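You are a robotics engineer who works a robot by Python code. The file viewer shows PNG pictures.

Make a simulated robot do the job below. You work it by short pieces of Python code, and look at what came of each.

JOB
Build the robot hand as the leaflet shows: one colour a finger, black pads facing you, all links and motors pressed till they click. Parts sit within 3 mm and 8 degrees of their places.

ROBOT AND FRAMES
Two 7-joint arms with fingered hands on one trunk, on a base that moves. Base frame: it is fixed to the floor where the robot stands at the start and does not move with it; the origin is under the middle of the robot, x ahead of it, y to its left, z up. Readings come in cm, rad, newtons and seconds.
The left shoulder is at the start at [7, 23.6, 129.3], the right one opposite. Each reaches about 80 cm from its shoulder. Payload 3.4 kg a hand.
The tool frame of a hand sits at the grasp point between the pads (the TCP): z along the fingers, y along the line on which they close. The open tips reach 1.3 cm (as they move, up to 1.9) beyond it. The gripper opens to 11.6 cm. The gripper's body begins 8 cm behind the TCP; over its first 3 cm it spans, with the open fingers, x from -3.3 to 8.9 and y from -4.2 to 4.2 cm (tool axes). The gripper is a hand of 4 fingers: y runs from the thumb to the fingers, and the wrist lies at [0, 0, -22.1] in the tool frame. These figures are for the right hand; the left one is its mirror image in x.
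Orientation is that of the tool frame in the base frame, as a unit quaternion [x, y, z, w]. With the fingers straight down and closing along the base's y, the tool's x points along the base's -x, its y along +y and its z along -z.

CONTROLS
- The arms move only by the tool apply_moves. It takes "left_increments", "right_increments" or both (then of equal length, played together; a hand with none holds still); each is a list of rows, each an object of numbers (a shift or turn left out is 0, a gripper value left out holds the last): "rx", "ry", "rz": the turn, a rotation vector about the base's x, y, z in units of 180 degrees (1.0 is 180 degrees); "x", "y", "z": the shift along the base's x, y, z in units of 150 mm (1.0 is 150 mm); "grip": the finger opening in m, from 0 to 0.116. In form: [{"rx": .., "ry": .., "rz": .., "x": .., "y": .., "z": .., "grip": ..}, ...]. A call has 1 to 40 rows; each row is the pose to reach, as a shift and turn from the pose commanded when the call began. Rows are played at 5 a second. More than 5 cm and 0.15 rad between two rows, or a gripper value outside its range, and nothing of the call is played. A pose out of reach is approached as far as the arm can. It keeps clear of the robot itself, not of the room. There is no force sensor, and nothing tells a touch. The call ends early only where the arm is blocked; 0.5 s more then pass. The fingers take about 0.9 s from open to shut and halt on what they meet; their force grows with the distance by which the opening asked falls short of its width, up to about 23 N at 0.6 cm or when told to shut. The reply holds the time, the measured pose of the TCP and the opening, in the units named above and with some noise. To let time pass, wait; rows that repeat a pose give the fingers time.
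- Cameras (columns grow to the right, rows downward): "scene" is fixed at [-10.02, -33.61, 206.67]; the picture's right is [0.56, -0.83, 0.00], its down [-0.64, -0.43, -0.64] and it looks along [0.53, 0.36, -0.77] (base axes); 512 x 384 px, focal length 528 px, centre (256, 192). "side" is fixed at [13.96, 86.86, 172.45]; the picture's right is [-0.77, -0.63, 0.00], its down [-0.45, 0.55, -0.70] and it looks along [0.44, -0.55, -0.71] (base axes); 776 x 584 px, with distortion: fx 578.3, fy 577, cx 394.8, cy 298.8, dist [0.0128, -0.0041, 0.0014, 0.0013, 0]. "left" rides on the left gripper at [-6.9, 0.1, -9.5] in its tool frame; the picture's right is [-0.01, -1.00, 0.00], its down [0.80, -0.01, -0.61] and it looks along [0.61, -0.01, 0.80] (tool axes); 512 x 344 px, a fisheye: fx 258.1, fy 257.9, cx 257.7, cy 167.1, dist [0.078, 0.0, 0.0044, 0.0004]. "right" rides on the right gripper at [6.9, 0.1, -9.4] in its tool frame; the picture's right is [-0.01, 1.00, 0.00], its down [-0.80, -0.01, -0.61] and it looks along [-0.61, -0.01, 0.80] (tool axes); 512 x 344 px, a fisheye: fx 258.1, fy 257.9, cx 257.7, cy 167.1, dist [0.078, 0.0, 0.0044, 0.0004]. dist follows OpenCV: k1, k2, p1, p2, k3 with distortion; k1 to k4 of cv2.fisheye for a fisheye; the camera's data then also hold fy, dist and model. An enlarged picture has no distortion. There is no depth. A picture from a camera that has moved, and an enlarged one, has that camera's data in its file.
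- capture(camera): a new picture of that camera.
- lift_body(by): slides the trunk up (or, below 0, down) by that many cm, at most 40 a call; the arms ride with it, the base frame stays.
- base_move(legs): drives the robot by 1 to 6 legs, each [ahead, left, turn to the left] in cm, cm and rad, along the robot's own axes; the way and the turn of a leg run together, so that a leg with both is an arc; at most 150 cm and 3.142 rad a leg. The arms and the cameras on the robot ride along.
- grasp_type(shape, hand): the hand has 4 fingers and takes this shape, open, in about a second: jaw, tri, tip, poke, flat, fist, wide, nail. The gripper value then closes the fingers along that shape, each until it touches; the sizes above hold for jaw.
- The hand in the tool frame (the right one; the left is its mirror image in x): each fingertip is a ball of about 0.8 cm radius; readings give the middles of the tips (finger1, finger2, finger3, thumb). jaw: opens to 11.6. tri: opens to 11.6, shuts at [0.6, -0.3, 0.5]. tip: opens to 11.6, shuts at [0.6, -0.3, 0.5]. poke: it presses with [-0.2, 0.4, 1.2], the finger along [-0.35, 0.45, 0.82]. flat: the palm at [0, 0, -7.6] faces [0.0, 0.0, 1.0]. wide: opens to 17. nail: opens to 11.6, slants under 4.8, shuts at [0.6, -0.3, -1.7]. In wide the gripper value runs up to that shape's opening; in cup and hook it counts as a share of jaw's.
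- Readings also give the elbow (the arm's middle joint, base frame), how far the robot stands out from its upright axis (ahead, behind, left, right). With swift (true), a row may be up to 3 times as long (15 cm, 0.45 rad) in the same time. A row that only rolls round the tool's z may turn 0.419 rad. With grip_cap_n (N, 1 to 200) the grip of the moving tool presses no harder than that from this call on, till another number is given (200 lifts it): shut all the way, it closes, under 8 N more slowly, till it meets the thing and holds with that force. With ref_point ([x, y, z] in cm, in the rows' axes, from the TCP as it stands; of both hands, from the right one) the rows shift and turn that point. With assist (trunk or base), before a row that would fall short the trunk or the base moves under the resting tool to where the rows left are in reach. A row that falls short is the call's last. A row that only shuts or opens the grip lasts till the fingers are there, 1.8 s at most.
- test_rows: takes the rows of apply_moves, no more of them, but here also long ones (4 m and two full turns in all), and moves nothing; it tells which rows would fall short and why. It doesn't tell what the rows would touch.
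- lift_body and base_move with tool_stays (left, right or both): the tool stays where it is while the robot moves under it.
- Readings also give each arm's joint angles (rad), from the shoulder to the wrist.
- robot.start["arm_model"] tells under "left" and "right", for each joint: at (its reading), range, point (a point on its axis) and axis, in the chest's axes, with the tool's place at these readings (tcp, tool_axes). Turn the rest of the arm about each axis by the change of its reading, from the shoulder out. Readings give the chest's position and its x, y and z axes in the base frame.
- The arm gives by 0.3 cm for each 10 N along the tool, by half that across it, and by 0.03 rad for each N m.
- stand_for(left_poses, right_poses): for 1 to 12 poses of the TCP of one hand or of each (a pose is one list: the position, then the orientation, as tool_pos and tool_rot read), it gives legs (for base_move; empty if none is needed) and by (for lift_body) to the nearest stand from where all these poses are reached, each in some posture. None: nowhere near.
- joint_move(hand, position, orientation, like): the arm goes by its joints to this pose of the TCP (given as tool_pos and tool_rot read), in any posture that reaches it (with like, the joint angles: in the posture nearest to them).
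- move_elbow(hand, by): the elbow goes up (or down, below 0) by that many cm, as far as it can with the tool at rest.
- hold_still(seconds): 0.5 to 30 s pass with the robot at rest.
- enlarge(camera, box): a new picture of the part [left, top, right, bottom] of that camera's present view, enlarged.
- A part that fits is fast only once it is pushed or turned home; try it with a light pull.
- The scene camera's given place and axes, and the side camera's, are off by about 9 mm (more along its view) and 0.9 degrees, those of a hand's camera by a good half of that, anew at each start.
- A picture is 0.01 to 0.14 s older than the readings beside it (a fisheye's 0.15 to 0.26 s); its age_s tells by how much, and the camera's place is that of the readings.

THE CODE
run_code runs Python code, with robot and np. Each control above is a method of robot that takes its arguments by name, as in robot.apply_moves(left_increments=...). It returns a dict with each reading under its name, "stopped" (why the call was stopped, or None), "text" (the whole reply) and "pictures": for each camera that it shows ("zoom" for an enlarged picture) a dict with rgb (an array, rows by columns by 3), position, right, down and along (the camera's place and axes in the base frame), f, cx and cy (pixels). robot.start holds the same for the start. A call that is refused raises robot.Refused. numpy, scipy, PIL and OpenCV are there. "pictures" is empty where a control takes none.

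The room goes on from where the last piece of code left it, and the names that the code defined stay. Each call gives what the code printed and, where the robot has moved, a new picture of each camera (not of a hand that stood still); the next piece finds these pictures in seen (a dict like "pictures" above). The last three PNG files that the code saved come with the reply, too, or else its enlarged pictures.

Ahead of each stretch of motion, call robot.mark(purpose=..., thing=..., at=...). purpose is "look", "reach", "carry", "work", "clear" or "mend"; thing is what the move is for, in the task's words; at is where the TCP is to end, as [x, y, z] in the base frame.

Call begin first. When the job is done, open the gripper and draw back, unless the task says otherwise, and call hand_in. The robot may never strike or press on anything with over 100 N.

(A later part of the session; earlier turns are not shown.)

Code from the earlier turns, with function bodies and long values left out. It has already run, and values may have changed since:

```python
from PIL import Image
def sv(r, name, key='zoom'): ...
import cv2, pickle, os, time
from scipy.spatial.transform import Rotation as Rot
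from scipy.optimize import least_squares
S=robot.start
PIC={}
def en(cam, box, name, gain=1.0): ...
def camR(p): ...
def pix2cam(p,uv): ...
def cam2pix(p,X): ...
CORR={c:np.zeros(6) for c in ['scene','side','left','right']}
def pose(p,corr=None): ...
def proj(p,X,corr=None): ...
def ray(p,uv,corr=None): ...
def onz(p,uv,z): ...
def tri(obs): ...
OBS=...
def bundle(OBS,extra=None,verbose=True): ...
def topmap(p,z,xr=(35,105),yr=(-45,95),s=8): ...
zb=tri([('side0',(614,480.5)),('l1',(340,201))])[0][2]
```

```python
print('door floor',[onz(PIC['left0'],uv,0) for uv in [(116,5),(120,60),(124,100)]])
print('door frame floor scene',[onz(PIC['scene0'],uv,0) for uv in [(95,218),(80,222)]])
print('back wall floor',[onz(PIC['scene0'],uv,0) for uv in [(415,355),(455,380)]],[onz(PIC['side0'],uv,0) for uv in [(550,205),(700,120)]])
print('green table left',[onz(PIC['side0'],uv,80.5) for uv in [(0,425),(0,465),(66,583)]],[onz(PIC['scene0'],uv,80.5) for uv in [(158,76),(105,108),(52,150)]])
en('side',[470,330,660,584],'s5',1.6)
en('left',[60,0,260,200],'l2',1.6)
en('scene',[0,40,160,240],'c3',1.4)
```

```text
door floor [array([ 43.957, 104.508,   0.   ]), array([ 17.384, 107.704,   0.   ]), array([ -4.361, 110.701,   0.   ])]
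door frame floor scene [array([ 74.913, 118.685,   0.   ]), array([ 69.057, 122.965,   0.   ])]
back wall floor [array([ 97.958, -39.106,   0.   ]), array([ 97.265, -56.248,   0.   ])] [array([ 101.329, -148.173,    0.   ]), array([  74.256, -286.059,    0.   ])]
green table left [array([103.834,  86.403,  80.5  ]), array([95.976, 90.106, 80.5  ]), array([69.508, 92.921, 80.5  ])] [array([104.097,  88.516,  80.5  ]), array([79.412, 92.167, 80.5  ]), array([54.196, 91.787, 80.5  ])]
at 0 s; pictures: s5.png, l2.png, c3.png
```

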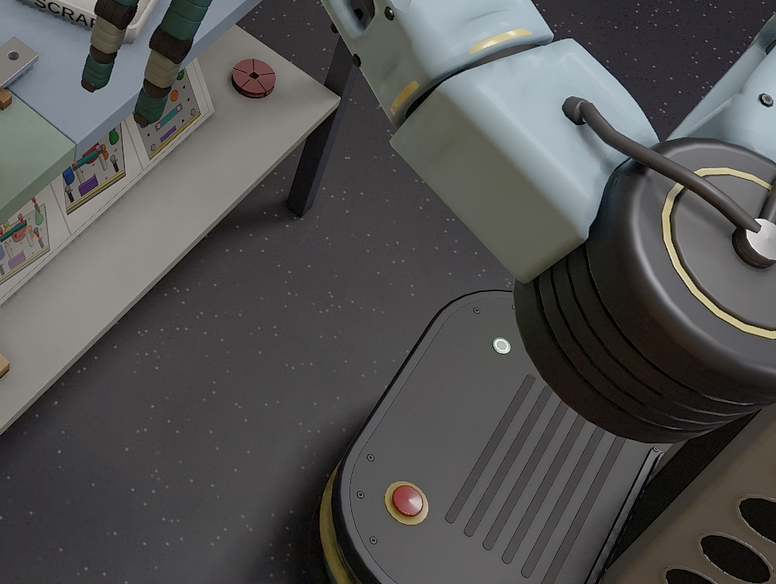

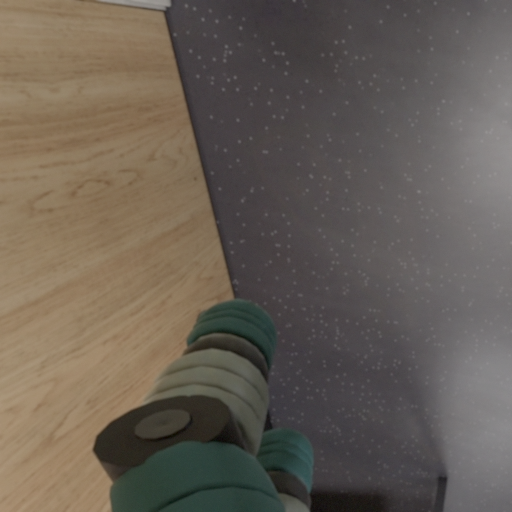

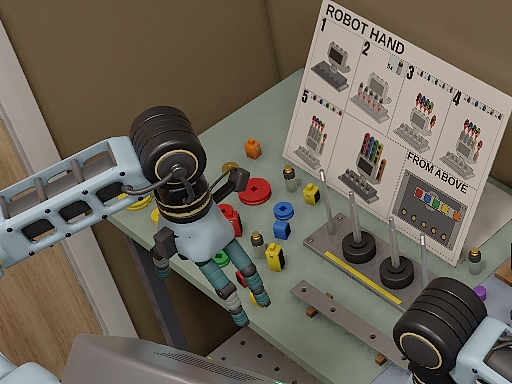

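```python
AM=S['arm_model']
def fk(side,q):
    m=AM[side]; R=np.eye(3); t=np.zeros(3); pts=[];axs=[]
    for i in range(7):
        a=np.array(m['axis'][i]);a/=np.linalg.norm(a);p=np.array(m['point'][i])
        pts.append(R@p+t);axs.append(R@a)
        Ri=Rot.from_rotvec(a*(q[i]-m['at'][i])).as_matrix()
        t=R@(p-Ri@p)+t; R=R@Ri
    return R@np.array(m['tcp'])+t, R@np.array(m['tool_axes']).T, np.array(pts), np.array(axs)
def Rz(a): return Rot.from_rotvec([0,0,a]).as_matrix()
R0=np.diag([-1.,1,-1])
def Rdown(yaw_deg): return Rz(np.radians(yaw_deg))@R0
def ik(side,pos,Rw,stand,q0,iters=100):
    # stand = x,y,heading,chest z
    B=Rz(stand[2]);o=np.array([stand[0]+.2,stand[1]+.16,stand[3]])
    p=B.T@(np.array(pos)-o);Rt=B.T@Rw
    q=np.array(q0,float);rg=np.array(AM[side]['range'])
    for it in range(iters):
        x,R,pts,axs=fk(side,q)
        e=np.r_[p-x,20*Rot.from_matrix(Rt@R.T).as_rotvec()]
        if np.linalg.norm(e)<.02: break
        J=np.r_[np.cross(axs,x-pts).T,20*axs.T]
        dq=J.T@np.linalg.solve(J@J.T+1.0*np.eye(6),e)
        q=np.clip(q+dq*min(1,.3/np.abs(dq).max()),rg[:,0]+.02,rg[:,1]-.02)
    return q,np.linalg.norm(e),B@pts[3]+o
for side in ['left','right']:
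    print(side,fk(side,S[side+'_joint angles'])[0])
def Q(R): return Rot.from_matrix(R).as_quat().tolist()
TH=-5.5
print(robot.stand_for(right_poses=[[53.5,-10.5,84]+Q(Rdown(0)),[58,-28.5,86]+Q(Rdown(0)),[73.3,17.7,84]+Q(Rdown(0)),[64,-26,106]+Q(Rdown(90+TH))])['text'])
print(robot.stand_for(right_poses=[[92.9,16.2,84]+Q(Rdown(0))])['text'])
print(robot.stand_for(left_poses=[[92.9,16.2,84]+Q(Rdown(0))])['text'])
for yaw in (-135,-90,-45,0,45,90,135,180):
    print(yaw,*ik('right',[64,-22,100],Rdown(yaw),(19,5,-.1,122),S['right_joint angles']))
for yaw in (-135,-90,-45,0,45,90,135,180):
    print(yaw,*ik('left',[64,-22,100],Rdown(yaw),(19,-5,-.3,122),S['left_joint angles']))
```

```text
left [ 36.81   39.167 -16.425]
right [ 34.248   1.724 -16.963]
legs: [[37.5, 15.0, 0.0]]
by: 0.0
legs: [[45.0, 22.5, 0.0]]
by: -10.0
legs: [[45.0, 0.0, 0.0]]
by: -10.0
-135 [ 1.144  0.847 -1.036  1.792  1.337 -1.828  1.525] 0.0036011014120718244 [ 40.301 -39.834 115.064]
-90 [ 1.176  0.859 -1.078  1.792  1.359 -1.806  0.744] 8.103388788874314e-05 [ 40.288 -40.031 115.647]
-45 [ 1.204  0.868 -1.113  1.792  1.376 -1.788 -0.037] 0.00010267083736201967 [ 40.276 -40.182 116.133]
0 [ 1.23   0.877 -1.147  1.792  1.392 -1.771 -0.819] 0.0004349654891087325 [ 40.264 -40.315 116.592]
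45 [ 1.257  0.884 -1.181  1.792  1.408 -1.755 -1.602] 0.000855647885698191 [ 40.252 -40.436 117.05 ]
90 [ 1.28   0.89  -1.21   1.793  1.421 -1.74  -2.385] 0.00936154210069319 [ 40.235 -40.537 117.441]
135 [ 1.507  0.921 -1.491  1.792  1.54  -1.61  -2.982] 3.5236297210198835 [ 40.195 -41.025 121.01 ]
180 [ 1.106  0.832 -0.987  1.792  1.311 -1.854  2.303] 0.00013715728686150078 [ 40.322 -39.565 114.355]
-135 [-1.132  2.546  1.208  1.554 -1.233  1.265 -2.378] 19.929943458123997 [ 57.675  21.497 131.463]
-90 [-1.132  2.546  1.208  1.554 -1.233  1.265 -1.593] 19.925884107631845 [ 57.675  21.497 131.463]
-45 [-1.132  2.546  1.208  1.554 -1.233  1.265 -0.808] 19.917096847955523 [ 57.675  21.497 131.463]
0 [-1.132  2.546  1.208  1.554 -1.233  1.265 -0.022] 19.90872651370838 [ 57.675  21.497 131.463]
45 [-1.132  2.546  1.208  1.555 -1.233  1.265  0.764] 19.90567966030037 [ 57.675  21.497 131.463]
90 [-1.132  2.546  1.208  1.555 -1.234  1.265  1.549] 19.909743716475642 [ 57.675  21.497 131.463]
135 [-1.132  2.546  1.209  1.555 -1.233  1.265  2.335] 19.918534683733554 [ 57.675  21.497 131.464]
180 [-1.132  2.546  1.249  1.551 -1.246  1.287 -2.982] 21.750959396202536 [ 57.64   21.474 131.572]
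at 0 s; pictures: scene, side
```

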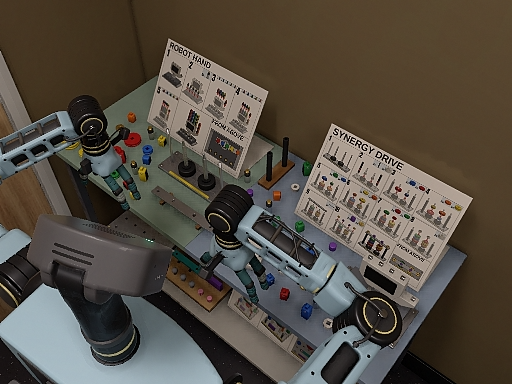

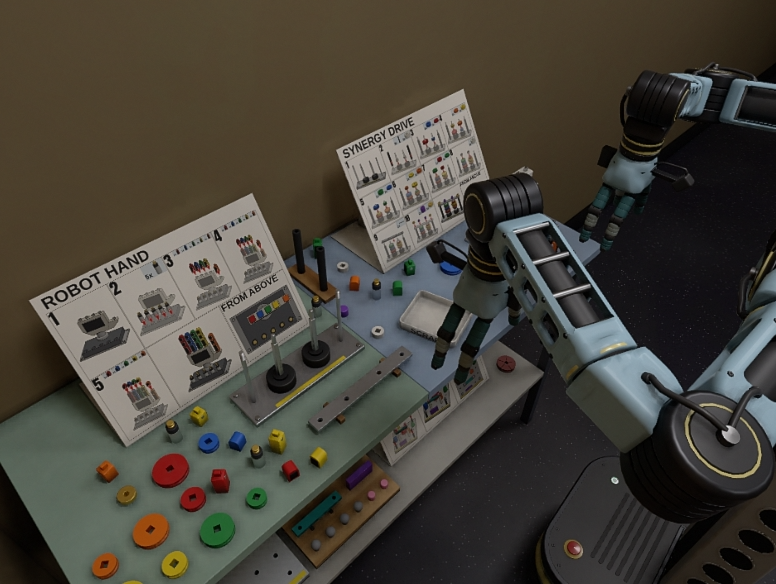

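```python
ST={}
def upd(r,show=True):
    for k,v in r.items():
        if k not in('pictures','text'): ST[k]=v
    for k,p in r.get('pictures',{}).items():
        q=dict(p);q['cam']=k;PIC[k]=q
    if show: print(r['text'])
    return r
upd(S,False)
robot.mark(purpose='reach',thing='first motor',at=[53.5,-10.5,84.5])
r=upd(robot.grasp_type(shape='tip',hand='right'))
r=upd(robot.base_move(legs=[[18.5,0,-0.09]]))
```

```text
time_s: 0.9
left_tool_pos: [37.27, 39.46, 112.61]
left_tool_rot: [0.001, 1.0, -0.001, -0.001]
left_width: 11.58
left_shape: jaw
left_fingertips: [[-1.87, 6.61, 0.58], [1.92, 6.64, 0.5], [1.89, -6.61, 0.45], [-1.9, -6.59, 0.56]]
left_joint angles: [-0.11, 1.518, 0.319, 2.073, -1.515, 1.78, -1.073]
left_elbow: [9.56, 51.18, 128.44]
right_tool_pos: [34.78, 2.09, 112.16]
right_tool_rot: [0.0, 1.0, -0.001, -0.002]
right_width: 11.58
right_shape: tip
right_fingertips: [[1.88, 6.52, 0.5], [-1.86, 6.57, 0.46], [-1.84, -6.62, 0.49], [1.88, -6.62, 0.56]]
right_joint angles: [1.353, 0.218, -1.229, 1.922, 1.463, -1.918, 0.077]
right_elbow: [33.76, -26.79, 124.07]
trunk travel left (down, up): [-80.0, 14.0]
robot x, y, heading: [-0.01, 0.03, -0.003]
stands out: [46.9, 26.3, 57.6, 32.9]
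chest position: [0.19, 0.19, 129.24]
chest axes: [[1.0, 0.0, -0.0022], [0.0, 1.0, -0.0015], [0.0022, 0.0015, 1.0]]
time_s: 3.4
left_tool_pos: [59.24, 35.11, 112.67]
left_tool_rot: [0.045, 0.999, 0.0, -0.001]
left_width: 11.58
left_shape: jaw
left_fingertips: [[-1.87, 6.61, 0.58], [1.92, 6.64, 0.5], [1.89, -6.61, 0.45], [-1.9, -6.59, 0.56]]
left_joint angles: [-0.11, 1.518, 0.319, 2.073, -1.515, 1.78, -1.073]
left_elbow: [32.86, 48.75, 128.69]
right_tool_pos: [53.33, -2.05, 112.17]
right_tool_rot: [0.045, 0.999, -0.001, 0.0]
right_width: 11.58
right_shape: tip
right_fingertips: [[1.88, 6.52, 0.5], [-1.86, 6.57, 0.46], [-1.84, -6.62, 0.49], [1.88, -6.62, 0.56]]
right_joint angles: [1.353, 0.218, -1.227, 1.92, 1.463, -1.918, 0.075]
right_elbow: [49.91, -30.6, 124.51]
trunk travel left (down, up): [-80.0, 14.0]
robot x, y, heading: [18.51, -0.92, -0.093]
stands out: [46.8, 26.3, 57.6, 32.9]
chest position: [18.78, -0.53, 129.39]
chest axes: [[0.9959, -0.0907, -0.0016], [0.0907, 0.9959, -0.0016], [0.0017, 0.0014, 1.0]]
at 3 s; pictures: scene, right, left, side
```

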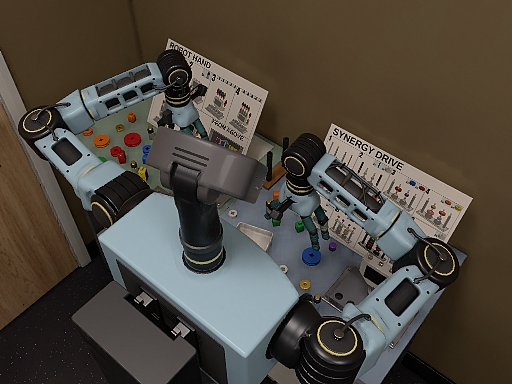

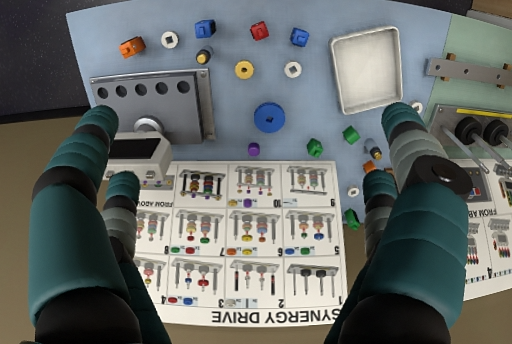

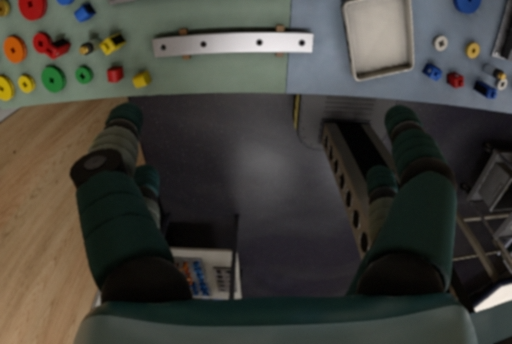

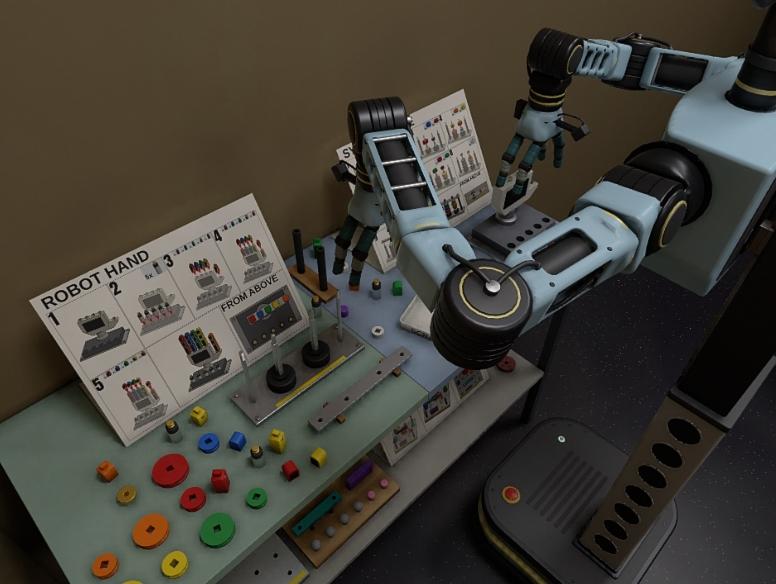

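```python
en('right',[85,55,225,195],'r4',1.3)
en('right',[170,5,260,95],'r5',1.3)
en('right',[235,5,325,95],'r6',1.3)
```

```text
at 3 s; pictures: r4.png, r5.png, r6.png
```

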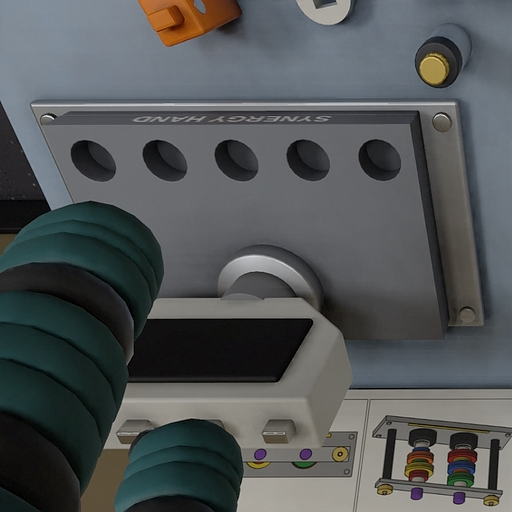

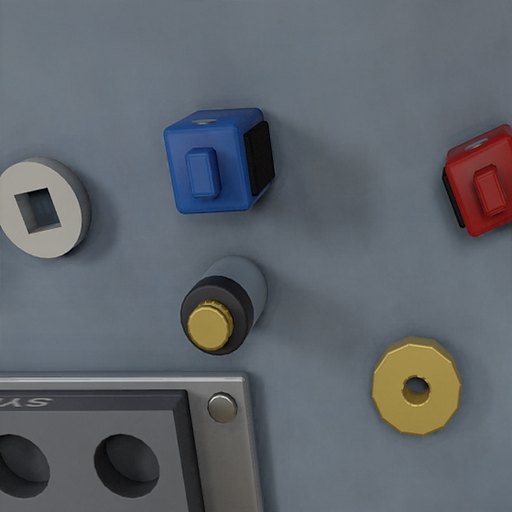

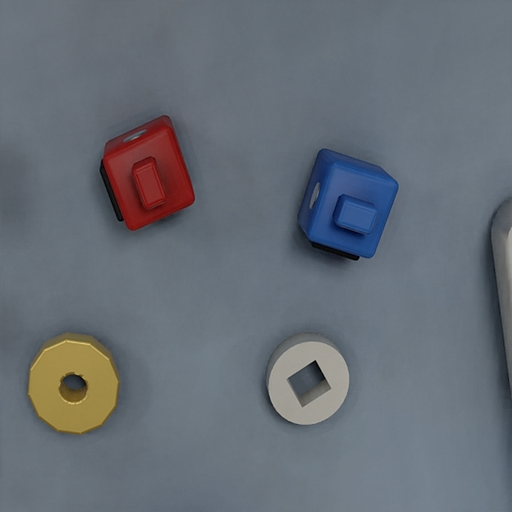

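```python
en('right',[295,115,395,235],'r7',1.3)
en('side',[460,170,589,267],'s6',1.4)
en('left',[20,0,170,110],'l3',1.3)
```

```text
at 3 s; pictures: r7.png, s6.png, l3.png
```

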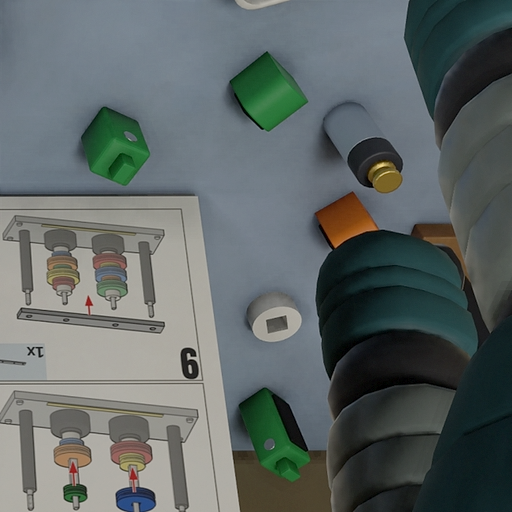

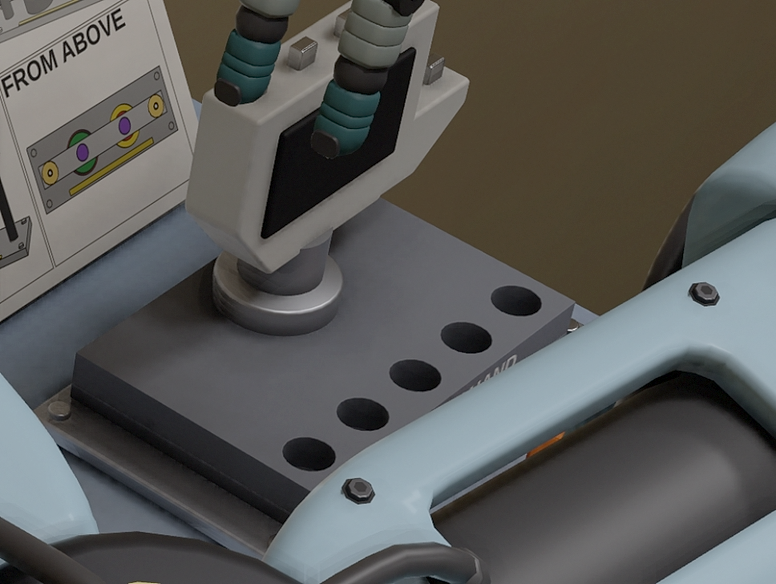

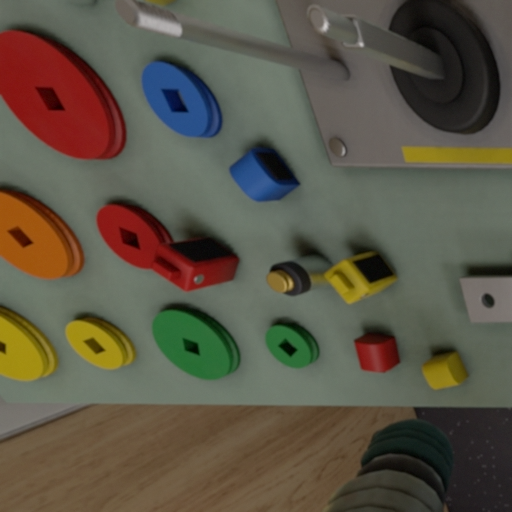

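```python
def add(n,*o): OBS.setdefault(n,[]).extend(o)
for n,a,b in zip(['h1','h2','h3','h4','h5'],[(380,159),(308,160),(236,160),(165,160),(93,160)],[(309,454),(362,414),(414,375),(466,337),(516,300)]): add(n,('r4',a),('s6',b))
add('h1',('r0',(339,272)),('r5',(127,465)));add('h2',('r0',(268,267)));add('h3',('r0',(196,263)))
add('t1',('r4',(275,436)),('sc_palm',(172,57)),('r3',(204,440)))
add('t2',('sc_palm',(224,89)),('s6',(303,47)))
add('t4',('r4',(129,437)),('sc_palm',(330,156)),('s4',(290,95)))
add('t5',('sc_palm',(378,257)),('s6',(432,62)))
add('boltP',('r4',(467,315)),('s6',(59,408)))
add('mE',('r0',(398,225)),('r4',(433,70)),('r5',(208,327)))
add('Bprox',('r0',(399,159)),('r5',(201,174)))
add('Rmid',('r1',(203,133)),('r6',(148,183)))
add('Bmid',('r1',(340,161)),('r6',(355,214)))
add('wsp2',('r1',(312,222)),('r6',(308,383)))
add('nut',('r1',(149,214)),('r6',(73,388)))
add('Oprox',('r0',(141,174)),('r4',(163,19)))
add('Gmid',('r7',(122,174)));add('mC',('r7',(388,180)));add('wsp',('r7',(277,324)));add('Gprox',('r7',(289,475)))
add('mB',('l3',(277,281)));add('bdisc',('l3',(175,101)));add('rdisc',('l3',(49,98)));add('bolt1',('l3',(337,147)));add('Yprox',('l3',(340,281)))
add('Rprox',('l3',(165,268)),('s2',(403,466)))
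from scipy.sparse import lil_matrix
VC={}  # per view nuisance
def vkey(p): return (p['cam'],)+tuple(np.round(p['position'],2))+tuple(np.round(p['right'],4))+tuple(np.round(p['down'],4))
def pose(p,corr=None,vc=None):
    c=(corr or CORR)[p['cam']]
    v=(VC if vc is None else vc).get(vkey(p))
    if v is not None: c=c+v
    R=camR(p); u,_,vt=np.linalg.svd(R); R=u@vt
    return Rot.from_rotvec(c[:3]).as_matrix()@R, np.array(p['position'],float)+R.T@c[3:]
def proj(p,X,corr=None,vc=None):
    R,t=pose(p,corr,vc); return cam2pix(p,(np.array(X,float).reshape(-1,3)-t)@R.T)
def bundle(OBS,extra=None,verbose=True):
    cams=['scene','side','left','right']; names=[n for n in OBS if len(OBS[n])>1]
    views=sorted({vkey(PIC[pn]) for n in names for pn,_ in OBS[n] if PIC[pn]['cam'] in('left','right')})
    nv=len(views); o=24+6*nv
    X0=np.concatenate([CORR[c] for c in cams]+[VC.get(v,np.zeros(6)) for v in views]+[tri(OBS[n])[0] for n in names])
    sig={'scene':np.r_[[0.01]*3,.5,.5,.8],'side':np.r_[[0.01]*3,.5,.5,.8],'left':np.r_[[0.006]*3,.3,.3,.4],'right':np.r_[[0.006]*3,.3,.3,.4]}
    vs=np.r_[[.001]*3,[.03]*3]
    byp={}
    for i,n in enumerate(names):
        for pn,uv in OBS[n]: byp.setdefault(pn,[]).append((i,uv))
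    def f(x):
        corr={c:x[6*i:6*i+6] for i,c in enumerate(cams)}
        vc={v:x[24+6*i:30+6*i] for i,v in enumerate(views)}
        PP=x[o:].reshape(-1,3)
        r=[corr[c]/sig[c] for c in cams]+[vc[v]/vs for v in views]
        for pn,L in byp.items():
            r.append(((proj(PIC[pn],PP[[i for i,_ in L]],corr,vc)-np.array([u for _,u in L]))/1.3).ravel())
        if extra: r.append(np.array(extra(dict(zip(names,PP)),corr)))
        return np.concatenate(r)
    s=least_squares(f,X0,loss='soft_l1',x_scale='jac',max_nfev=30)
    for i,c in enumerate(cams): CORR[c]=s.x[6*i:6*i+6]
    for i,v in enumerate(views): VC[v]=s.x[24+6*i:30+6*i]
    P=dict(zip(names,s.x[o:].reshape(-1,3)))
    if verbose:
        cov=np.linalg.inv(s.jac.T@s.jac); sd=np.sqrt(np.diag(cov))
        for i,c in enumerate(cams): print(c,CORR[c]*np.r_[[1000]*3,1,1,1],'sd',sd[6*i:6*i+6]*np.r_[[1000]*3,1,1,1])
        for i,n in enumerate(names): print(n,P[n],sd[o+3*i:o+3*i+3].round(2),[round(float(np.linalg.norm(proj(PIC[pn],P[n])[0]-uv)),1) for pn,uv in OBS[n]])
    return P
def extra(P,c):
    r=[]
    for grp in (['mA','mB','mC','mD','mE'],['Gmid','Ymid','Rmid','Bmid'],['Gprox','Yprox','Bprox','Oprox','Rprox'],['h1','h2','h3','h4','h5'],['t1','t2','t4'],['wsp','wsp2']):
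        m=np.mean([P[k][2] for k in grp]); r+=[(P[k][2]-m)/.03 for k in grp]
    return r
t0=time.time();P=bundle(OBS,extra);print(time.time()-t0)
for k in ['r4','r5','r6','r7']: print(PIC[k]['position'],PIC[k]['right'],PIC[k]['down'])
```

```text
scene [-2.511 -0.099  5.167  0.516 -0.424 -0.408] sd [3.241 3.665 2.92  0.567 0.518 0.551]
side [ 4.805 -8.575 17.914 -0.011  0.014 -0.06 ] sd [3.21  3.422 2.767 0.376 0.392 0.483]
left [ 0.518  0.214  0.51   0.063  0.116 -0.306] sd [5.307 4.924 4.738 0.247 0.3   0.408]
right [ 5.384 -0.301  2.079  0.089 -0.297  0.9  ] sd [2.883 3.186 3.011 0.239 0.332 0.409]
mC [74.012 17.933 84.921] [0.37 0.27 0.43] [1.0, 0.2, 1.3, 1.5]
mD [80.359 30.326 84.929] [0.39 0.28 0.43] [0.4, 0.6]
wsp [86.223 16.028 80.848] [0.41 0.28 0.45] [0.6, 0.4, 0.3, 0.2]
post [83.907 24.552 92.805] [0.38 0.28 0.42] [0.5, 1.4]
Gmid [73.539  6.721 83.41 ] [0.37 0.26 0.44] [0.3, 1.3, 0.4, 1.1, 0.8]
Gprox [93.83  16.459 84.949] [0.44 0.29 0.43] [1.3, 1.1, 1.0, 1.3]
mA [77.785 68.351 84.931] [0.41 0.36 0.43] [0.4, 1.3]
mB [62.819 62.086 84.929] [0.35 0.33 0.43] [0.7, 0.6, 0.4, 0.2]
Ymid [77.674 63.384 83.408] [0.41 0.35 0.44] [0.2, 0.8]
bdisc [72.315 65.44  81.108] [0.4  0.35 0.47] [0.2, 1.0, 0.6]
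rdisc [73.031 72.919 81.115] [0.41 0.38 0.47] [0.3, 0.6, 0.7]
bolt1 [69.407 56.677 81.167] [0.38 0.32 0.46] [0.1, 0.6, 0.4]
Yprox [62.469 57.912 84.932] [0.35 0.31 0.43] [0.3, 0.6, 0.7]
boltP [ 69.442 -12.059  80.73 ] [0.38 0.27 0.47] [0.6, 2.1, 0.5, 0.5]
h1 [ 58.947 -13.982  82.784] [0.35 0.26 0.45] [0.4, 0.5, 0.3, 0.3]
h2 [ 58.628 -17.586  82.779] [0.36 0.27 0.45] [0.2, 0.2, 0.3]
h3 [ 58.302 -21.193  82.779] [0.36 0.28 0.45] [0.9, 0.7, 0.3]
h4 [ 57.936 -24.784  82.78 ] [0.36 0.29 0.45] [0.4, 0.4]
h5 [ 57.585 -28.398  82.779] [0.37 0.3  0.45] [0.7, 0.7]
t1 [ 65.909 -17.297  95.768] [0.37 0.27 0.43] [1.7, 0.4, 1.0]
t2 [ 65.624 -20.412  95.778] [0.36 0.29 0.43] [0.5, 0.6]
t4 [ 65.104 -26.507  95.767] [0.37 0.3  0.43] [68.0, 1.0, 2.1]
t5 [ 64.622 -30.709  90.314] [0.39 0.31 0.47] [0.4, 0.3]
mE [54.566 -9.775 84.92 ] [0.35 0.25 0.43] [3.0, 0.5, 0.5]
Bprox [50.76  -9.048 84.934] [0.34 0.25 0.43] [0.4, 0.2]
Rmid [52.126 -1.418 83.408] [0.35 0.25 0.44] [0.6, 0.3]
Bmid [53.469  4.25  83.415] [0.35 0.25 0.44] [1.1, 0.5]
wsp2 [58.681  3.155 80.854] [0.35 0.25 0.45] [0.8, 0.4]
nut [58.004 -4.387 81.125] [0.36 0.25 0.47] [0.4, 0.2]
Oprox [ 51.446 -20.774  84.937] [0.35 0.27 0.43] [0.3, 0.3]
Rprox [64.122 69.026 84.927] [0.37 0.35 0.43] [1.6, 0.4]
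15.46370530128479
[ 46.42  -1.09 121.63] [ 0.101  0.995 -0.002] [ 0.792 -0.079  0.605]
[ 46.42  -1.09 121.63] [ 0.101  0.995 -0.002] [ 0.792 -0.079  0.605]
[ 46.42  -1.09 121.63] [ 0.101  0.995 -0.002] [ 0.792 -0.079  0.605]
[ 46.42  -1.09 121.63] [ 0.101  0.995 -0.002] [ 0.792 -0.079  0.605]
at 3 s; pictures: none, as the robot has not moved
```

```python
OBS['t4']=[o for o in OBS['t4'] if o[0]!='r4']; OBS['t3']=[('r4',(129,437)),('sc_palm',(277,123))]
from scipy.spatial.transform import Slerp
def tool(side): return np.array(ST[side+'_tool_pos'],float), Rot.from_quat(ST[side+'_tool_rot']).as_matrix()
CMD={s:tool(s) for s in('left','right')}; GR={'left':.116,'right':.116}
def sync(*sides):
    for s in sides or ('left','right'): CMD[s]=tool(s)
def path(side,wps,v=4.0,w=.13,blend=3.0,ease=True,n=None):
    """wps: list of (pos,R or None,grip or None[,v]); returns list of (pos,R,grip)"""
    p,R=CMD[side]; g=GR[side]; K=[(p,R,g,v)]
    for wp in wps:
        wp=list(wp)+[None]*(4-len(wp))
        K.append((np.array(wp[0],float),K[-1][1] if wp[1] is None else wp[1],K[-1][2] if wp[2] is None else wp[2],wp[3] or v))
    T=[0]
    for a,b in zip(K[:-1],K[1:]):
        ang=np.linalg.norm(Rot.from_matrix(b[1]@a[1].T).as_rotvec())
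        T.append(T[-1]+max(np.linalg.norm(b[0]-a[0])/b[3],ang/w,1e-3))
    T=np.array(T); sl=Slerp(T,Rot.from_matrix([k[1] for k in K]))
    PP=np.array([k[0] for k in K]); G=np.array([k[2] for k in K])
    N=n or max(1,int(np.ceil(T[-1]+(1.0 if ease and T[-1]>2 else 0)-1e-6)))
    wt=np.ones(N)
    if ease and N>3: wt[0]=wt[-1]=.5
    ts=np.cumsum(wt)/wt.sum()*T[-1]
    out=[]
    for i,t in enumerate(ts):
        t=min(t,T[-1]); h=min(.5*(blend>0),T[-1]-t,t)
        tt=np.linspace(t-h,t+h,7)
        pos=np.array([np.interp(tt,T,PP[:,j]).mean() for j in range(3)])
        out.append((pos,sl([t]).as_matrix()[0],float(np.interp(t,T,G))))
    return out
def torows(side,L):
    p,R=CMD[side]; rows=[]
    for pos,Rr,g in L:
        d=(pos-p)/15; rv=Rot.from_matrix(Rr@R.T).as_rotvec()/np.pi
        rows.append(dict(x=float(d[0]),y=float(d[1]),z=float(d[2]),rx=float(rv[0]),ry=float(rv[1]),rz=float(rv[2]),grip=float(np.clip(g,0,.116))))
    return rows
def brief(sides=('right','left')):
    for s in sides:
        p,R=tool(s); e=Rot.from_matrix(R@CMD[s][1].T).as_rotvec()
        print(s,'pos',p,'err',(p-CMD[s][0]).round(2),'roterr deg',np.degrees(e).round(2),'w',ST[s+'_width'],'\n   tips',ST[s+'_fingertips'],'\n   q',ST[s+'_joint angles'],'elbow',ST[s+'_elbow'])
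    print('t',ST['time_s'],'base',ST['robot x, y, heading'],'chest',ST['chest position'],'stopped',ST['stopped'])
def play(right=None,left=None,quiet=False,**kw):
    D={s:L for s,L in(('right',right),('left',left)) if L}
    N=max(len(L) for L in D.values())
    D={s:L+[L[-1]]*(N-len(L)) for s,L in D.items()}
    for i in range(0,N,40):
        r=robot.apply_moves(**{s+'_increments':torows(s,L[i:i+40]) for s,L in D.items()},**kw)
        upd(r,False)
        for s,L in D.items():
            e=L[i:i+40][-1]; CMD[s]=(e[0].copy(),e[1].copy()); GR[s]=e[2]
        if r['stopped']:
            print(r['text']); sync(*D); break
    known=('time_s','left_','right_','trunk travel','robot x','stands out','chest ')
    ex=[l for l in r['text'].split('\n') if not l.startswith(known)]
    if ex: print('>>',ex)
    if not quiet: brief(tuple(D))
    return r
def test(side,L):
    print(robot.test_rows(**{side+'_increments':torows(side,L[:40])})['text'])
L=path('right',[([54,-9.8,95],Rdown(TH),.045)])
test('right',L)
r=play(right=L)
```

```text
every row is in reach
right fingertips at the last pose, as now bent (base frame): [[52.7, -3.1, 94.6], [56.4, -3.5, 94.6], [55.2, -16.6, 94.6], [51.4, -16.2, 94.6]]
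>> ["right joints allow a turn about the tool's z of: [3.491, -2.967]"]
right pos [53.96 -9.73 95.12] err [-0.04  0.07  0.12] roterr deg [-0.11  0.01  0.34] w 4.46 
   tips [[1.87, 3.03, 0.49], [-1.91, 3.19, 0.51], [-1.88, -2.93, 0.53], [1.88, -3.01, 0.52]] 
   q [1.194, 0.553, -1.587, 2.004, 1.189, -1.515, -0.108] elbow [44.99, -39.02, 120.3]
t 5.8 base [18.51, -0.92, -0.093] chest [18.78, -0.63, 129.24] stopped None
at 6 s; pictures: scene, right, side
```

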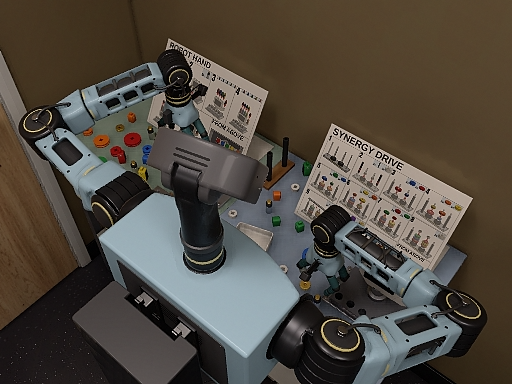

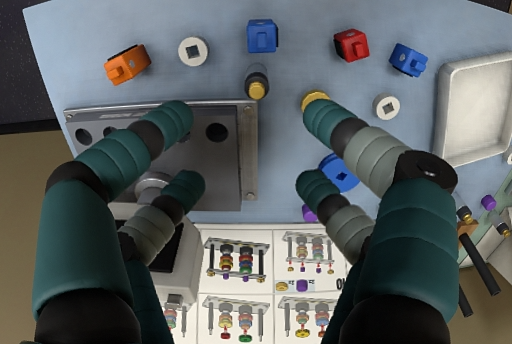

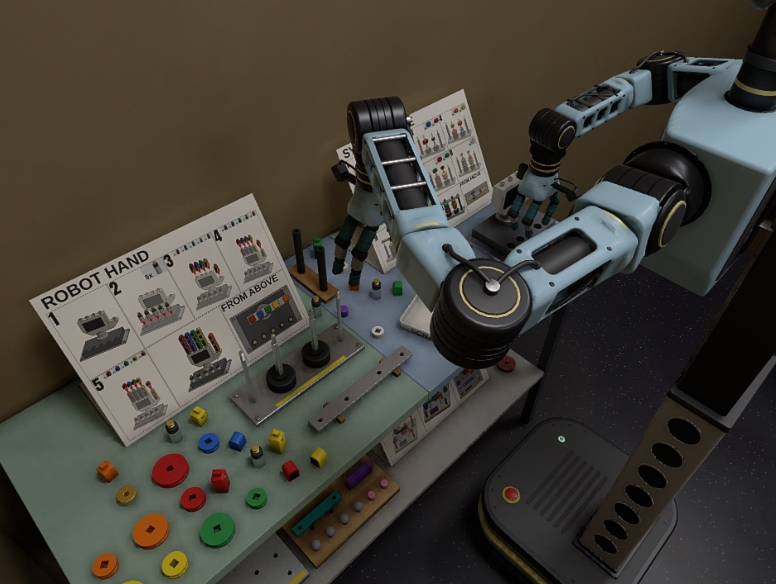

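```python
en('right',[205,5,315,115],'r8',1.2)
en('right',[90,20,260,190],'r9',1.2)
en('side',[480,140,609,260],'s7',1.4)
```

```text
at 6 s; pictures: r8.png, r9.png, s7.png
```

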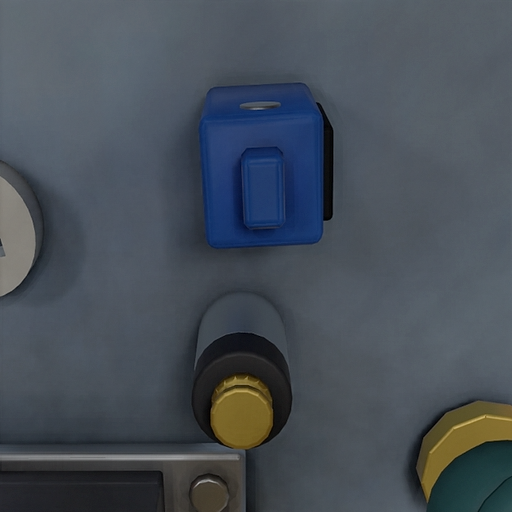

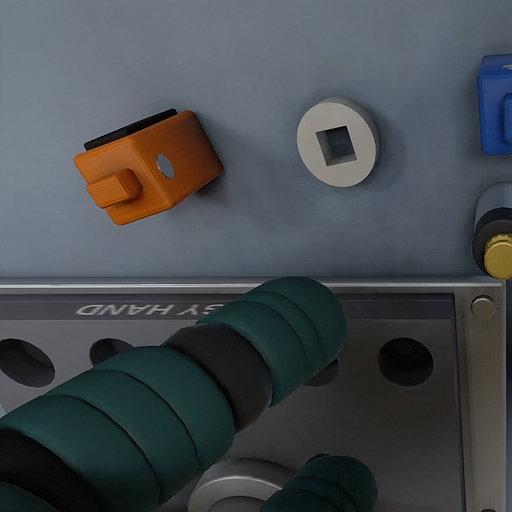

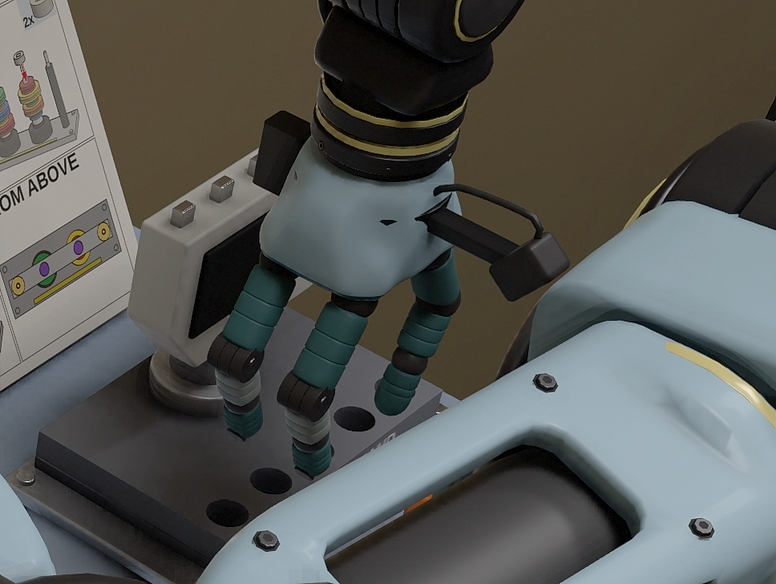

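```python
en('right',[320,10,440,130],'r10',1.2)
en('right',[140,80,380,320],'r11',1.3)
en('scene',[280,220,380,310],'c4',1.4)
```

```text
at 6 s; pictures: r10.png, r11.png, c4.png
```

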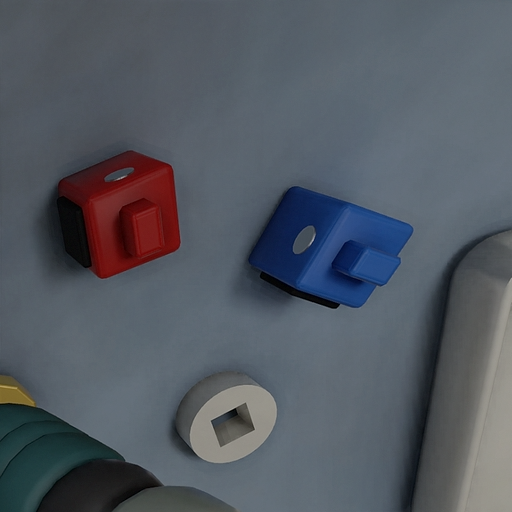

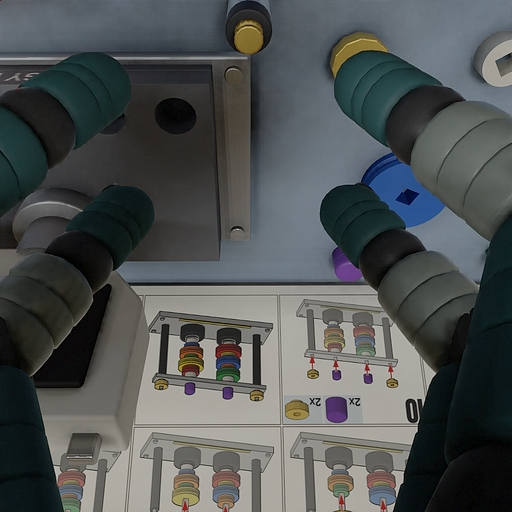

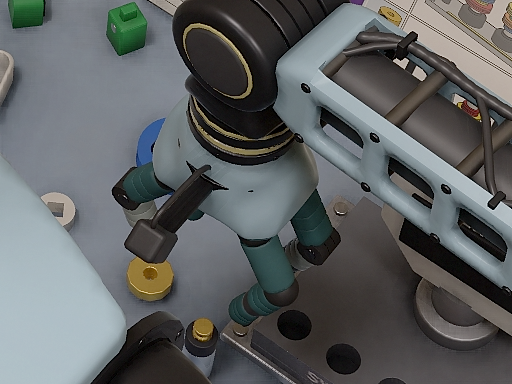

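```python
add('mE',('r8',(241,418)),('r11',(248,39)),('c4',(202,326)));add('Bprox',('r8',(264,190)))
add('boltFL',('r8',(210,494)),('r9',(483,308)),('r11',(233,75)),('r4',(441,122)),('r5',(222,407)),('c4',(239,330)))
add('Oprox',('r9',(106,193)));add('h1',('r9',(405,362)),('r11',(176,115)),('s7',(227,513)),('c4',(294,325)));add('h5',('r9',(25,362)))
add('h2',('s7',(270,481)),('c4',(343,359)));add('h4',('s7',(354,419)))
add('Rmid',('r10',(148,230)));add('Bmid',('r10',(376,268)));add('wsp2',('r10',(233,425)))
add('boltP',('r11',(238,234)),('s7',(27,476)),('c4',(342,207)));add('t1',('r11',(82,451)),('s7',(183,207)));add('t2',('s7',(222,183)))
add('nut',('c4',(151,273)));add('Gmid',('c4',(128,10)))
P=bundle(OBS,extra)
p,R=tool('right')
print('f1 PIP',R.T@(tri([('s7',(306,398)),('c4',(128,194))])[0]-p))
def onplane(pic,uv,p0,n):
    t,d=ray(pic,uv); d=d[0]; return t+d*((p0-t)@n)/(d@n)
for nm,pic,uv,x in [('f1pip','s7',(306,398),1.9),('f2pip','s7',(236,358),-1.9),('f3pip','c4',(320,250),-1.9),('thj','c4',(282,292),1.9),('f1pip','c4',(128,194),1.9),('f1dip','s7',(310,440),1.9),('f1tip','s7',(312,460),1.9),('thj','s7',(408,358),1.9),('thtip','s7',(395,398),1.9),('thmcp','s7',(440,303),1.9),('f1mcp','s7',(348,300),1.9)]:
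    print(nm,R.T@(onplane(PIC[pic],uv,p+R@[x,0,0],R[:,0])-p))
for nm,pic,uv in [('box','s7',(285,125)),('box','s7',(268,185)),('cam','s7',(530,268))]:
    print(nm,R.T@(onplane(PIC[pic],uv,p,R[:,1])-p))
```

```text
scene [-3.073  0.722  5.801  0.632 -0.432 -0.454] sd [2.816 3.315 2.676 0.521 0.468 0.449]
side [ 3.57  -8.098 17.875 -0.016  0.128 -0.131] sd [3.013 2.837 2.674 0.357 0.39  0.427]
left [ 0.542  0.425  1.351  0.023  0.132 -0.357] sd [5.285 4.955 4.815 0.234 0.301 0.427]
right [ 7.095 -1.767  3.929  0.006 -0.312  0.834] sd [2.17  2.053 2.599 0.22  0.329 0.388]
mC [74.061 17.976 84.977] [0.34 0.24 0.41] [1.2, 0.4, 1.4, 2.1]
mD [80.41  30.377 84.986] [0.36 0.25 0.41] [0.5, 0.7]
wsp [86.277 16.086 80.919] [0.37 0.25 0.42] [0.3, 0.3, 0.3, 0.3]
post [83.95  24.607 92.876] [0.35 0.26 0.4 ] [0.5, 1.5]
Gmid [73.579  6.753 83.482] [0.34 0.24 0.41] [0.5, 1.1, 0.4, 1.2, 0.8, 1.2]
Gprox [93.887 16.534 85.036] [0.39 0.26 0.41] [1.8, 1.0, 1.1, 1.4]
mA [77.803 68.416 84.989] [0.4  0.31 0.41] [0.5, 1.5]
mB [62.832 62.149 84.987] [0.35 0.28 0.41] [0.7, 0.7, 0.4, 0.2]
Ymid [77.684 63.451 83.483] [0.39 0.3  0.41] [0.2, 0.7]
bdisc [72.32  65.505 81.189] [0.39 0.3  0.44] [0.2, 1.0, 0.7]
rdisc [73.03  72.984 81.199] [0.4  0.32 0.44] [0.4, 0.6, 0.8]
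bolt1 [69.42  56.741 81.242] [0.37 0.27 0.44] [0.2, 0.7, 0.5]
Yprox [62.476 57.978 85.011] [0.35 0.27 0.41] [0.4, 0.8, 0.6]
boltP [ 69.514 -12.069  80.784] [0.34 0.24 0.43] [0.5, 2.8, 0.5, 0.7, 0.7, 1.7, 1.7]
h1 [ 59.049 -14.03   82.783] [0.32 0.23 0.42] [0.6, 0.5, 0.6, 0.2, 0.5, 1.1, 0.2, 0.7]
h2 [ 58.735 -17.644  82.775] [0.33 0.23 0.42] [0.3, 0.0, 0.1, 0.5, 0.2]
h3 [ 58.413 -21.261  82.777] [0.33 0.24 0.42] [0.9, 0.6, 0.7]
h4 [ 58.045 -24.841  82.776] [0.33 0.25 0.42] [0.4, 0.2, 0.6]
h5 [ 57.702 -28.461  82.777] [0.33 0.25 0.42] [0.6, 0.3, 0.3]
t1 [ 65.965 -17.291  95.853] [0.32 0.24 0.41] [1.8, 0.4, 0.5, 2.9, 2.5]
t2 [ 65.691 -20.39   95.868] [0.32 0.24 0.4 ] [0.4, 0.4, 0.8]
t4 [ 65.1   -26.53   95.863] [0.33 0.25 0.41] [0.5, 0.4]
t5 [ 64.687 -30.685  90.399] [0.34 0.26 0.43] [0.3, 0.2]
mE [54.624 -9.833 84.972] [0.32 0.23 0.41] [3.2, 0.7, 0.3, 0.5, 0.8, 0.3]
Bprox [50.798 -9.082 85.015] [0.32 0.22 0.41] [0.6, 0.7, 0.3]
Rmid [52.158 -1.454 83.484] [0.32 0.22 0.41] [0.8, 0.4, 0.3]
Bmid [53.52   4.217 83.492] [0.32 0.23 0.41] [0.2, 1.7, 1.5]
wsp2 [58.701  3.122 80.917] [0.33 0.23 0.42] [0.8, 0.4, 0.7]
nut [58.086 -4.432 81.11 ] [0.33 0.23 0.44] [0.4, 0.6, 0.9]
Oprox [ 51.545 -20.868  85.018] [0.32 0.24 0.41] [0.9, 1.7, 2.1]
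Rprox [64.119 69.093 85.007] [0.36 0.3  0.41] [1.7, 0.4]
t3 [ 65.351 -23.494  95.982] [0.33 0.25 0.42] [0.7, 0.8]
boltFL [ 58.111 -11.003  80.663] [0.33 0.23 0.45] [1.0, 0.6, 0.5, 0.9, 0.2, 1.9]
f1 PIP [ 1.959  4.656 -3.499]
f1pip [ 1.9    4.696 -3.572]
f2pip [-1.9    4.545 -3.538]
f3pip [-1.9   -5.661 -3.328]
thj [ 1.9   -5.627 -3.815]
f1pip [ 1.9    4.732 -3.202]
f1dip [ 1.9    3.49  -0.612]
f1tip [1.9   2.888 0.85 ]
thj [ 1.9   -3.797 -1.22 ]
thtip [ 1.9   -3.528  0.889]
thmcp [ 1.9   -5.528 -3.354]
f1mcp [ 1.9    3.007 -7.823]
box [ -4.418  -0.    -12.058]
box [-4.651 -0.    -8.944]
cam [  7.962  -0.    -11.068]
at 6 s; pictures: none, as the robot has not moved
```

```python
r=play(right=path('right',[([54.6,-9.85,90.5],None,.027)],v=2))
```

```text
>> ["right joints allow a turn about the tool's z of: [4.014, -2.967]"]
right pos [54.5  -9.9  90.63] err [-0.1  -0.05  0.13] roterr deg [-0.11  0.01  0.34] w 2.82 
   tips [[1.87, 2.14, 0.44], [-1.85, 2.12, 0.4], [-1.95, -2.1, 0.42], [1.93, -2.26, 0.35]] 
   q [1.126, 0.529, -1.637, 1.908, 1.108, -1.433, -0.147] elbow [44.92, -38.57, 118.34]
t 7.2 base [18.51, -0.92, -0.093] chest [18.78, -0.63, 129.24] stopped None
at 7 s; pictures: scene, right, side
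```

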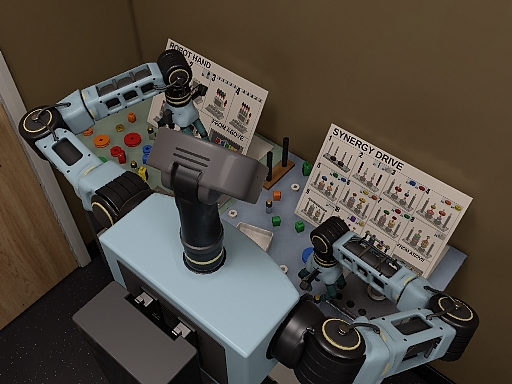

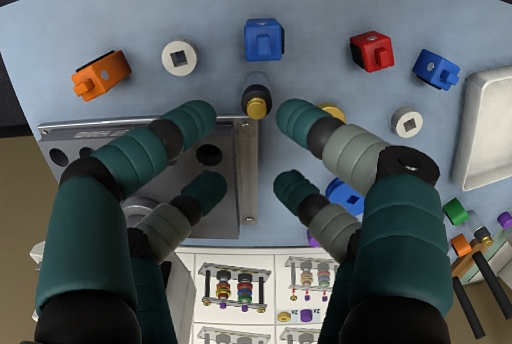

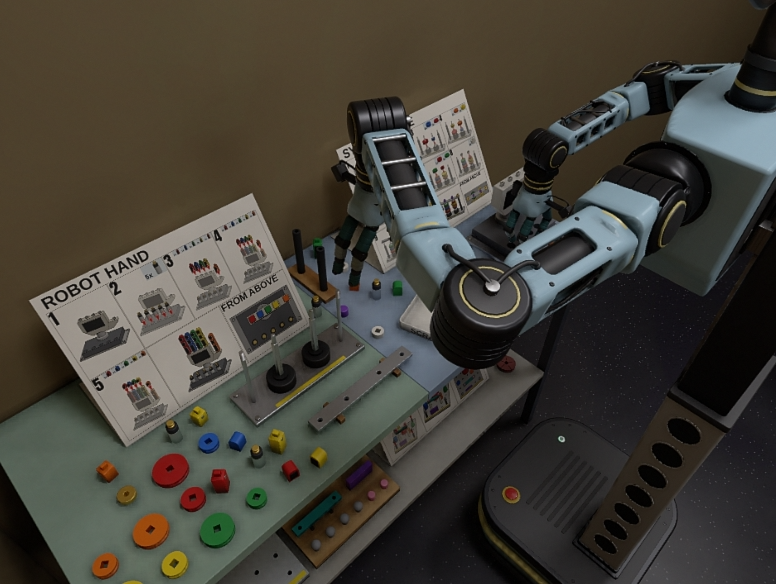

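```python
en('right',[215,10,305,130],'r12',1.3)
en('right',[175,120,265,200],'r13',1.5)
p=PIC['r8']
print('cap dia',np.linalg.norm(onz(p,(192,400),84.05)-onz(p,(293,400),84.05)),'gear',np.linalg.norm(onz(p,(209,418),84.97)-onz(p,(273,418),84.97)),'steel',np.linalg.norm(onz(p,(199,330),79.9)-onz(p,(286,330),79.9)))
print('link top',[onz(p,uv,84.35) for uv in [(199,116),(324,112),(323,243),(208,247)]])
print('tab',[onz(p,uv,84.95) for uv in [(242,155),(285,153),(285,229),(245,230)]])
p=PIC['r5'];print('hole',[onz(p,uv,82.78) for uv in [(94,463),(160,468),(124,433),(130,497)]])
def circle(c,r,ax=(0,0,1),n=48):
    ax=np.array(ax,float);a=np.cross(ax,[1,0.1,0]);a/=np.linalg.norm(a);b=np.cross(ax,a)
    t=np.linspace(0,2*np.pi,n+1)[:,None];return np.array(c)+r*(a*np.cos(t)+b*np.sin(t))
def overlay(pic,curves,name,gain=1.4,scale=2,crop=None):
    p=PIC[pic] if isinstance(pic,str) else pic
    im=(255*(p['rgb']/255.)**(1/gain)).astype(np.uint8)
    im=cv2.resize(im,None,fx=scale,fy=scale,interpolation=cv2.INTER_CUBIC)
    for c in curves:
        col=(0,255,0)
        if isinstance(c,tuple): c,col=c
        uv=(proj(p,c)+.5)*scale-.5
        if np.abs(uv).max()<2e4: cv2.polylines(im,[np.round(uv*16).astype(np.int32)],False,col,1,cv2.LINE_AA,4)
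    if crop: im=im[crop[1]*scale:crop[3]*scale,crop[0]*scale:crop[2]*scale]
    if name: Image.fromarray(im).save(name+'.png')
    return im
def motor_curves(top,ax=(0,0,1)):
    ax=np.array(ax,float);top=np.array(top)
    return [circle(top-ax*d,r,ax) for d,r in [(0,.6),(.9,1.0),(2.0,1.0),(5.1,1.0)]]
overlay('s1',motor_curves(P['mC'])+motor_curves(P['mD']),'o1',crop=(40,300,520,584))
```

```text
cap dia 1.9817236965799718 gear 1.2100138912001148 steel 1.9842516041677536
link top [array([ 49.718, -10.053,  84.35 ]), array([49.858, -8.003, 84.35 ]), array([51.85 , -8.118, 84.35 ]), array([ 51.721, -10.143,  84.35 ])]
tab [array([50.26 , -9.392, 84.95 ]), array([50.299, -8.693, 84.95 ]), array([51.432, -8.776, 84.95 ]), array([51.383, -9.452, 84.95 ])]
hole [array([ 58.878, -15.085,  82.78 ]), array([ 59.248, -12.97 ,  82.78 ]), array([ 58.017, -13.829,  82.78 ]), array([ 60.111, -14.226,  82.78 ])]
at 7 s; pictures: r12.png, r13.png, o1.png
```

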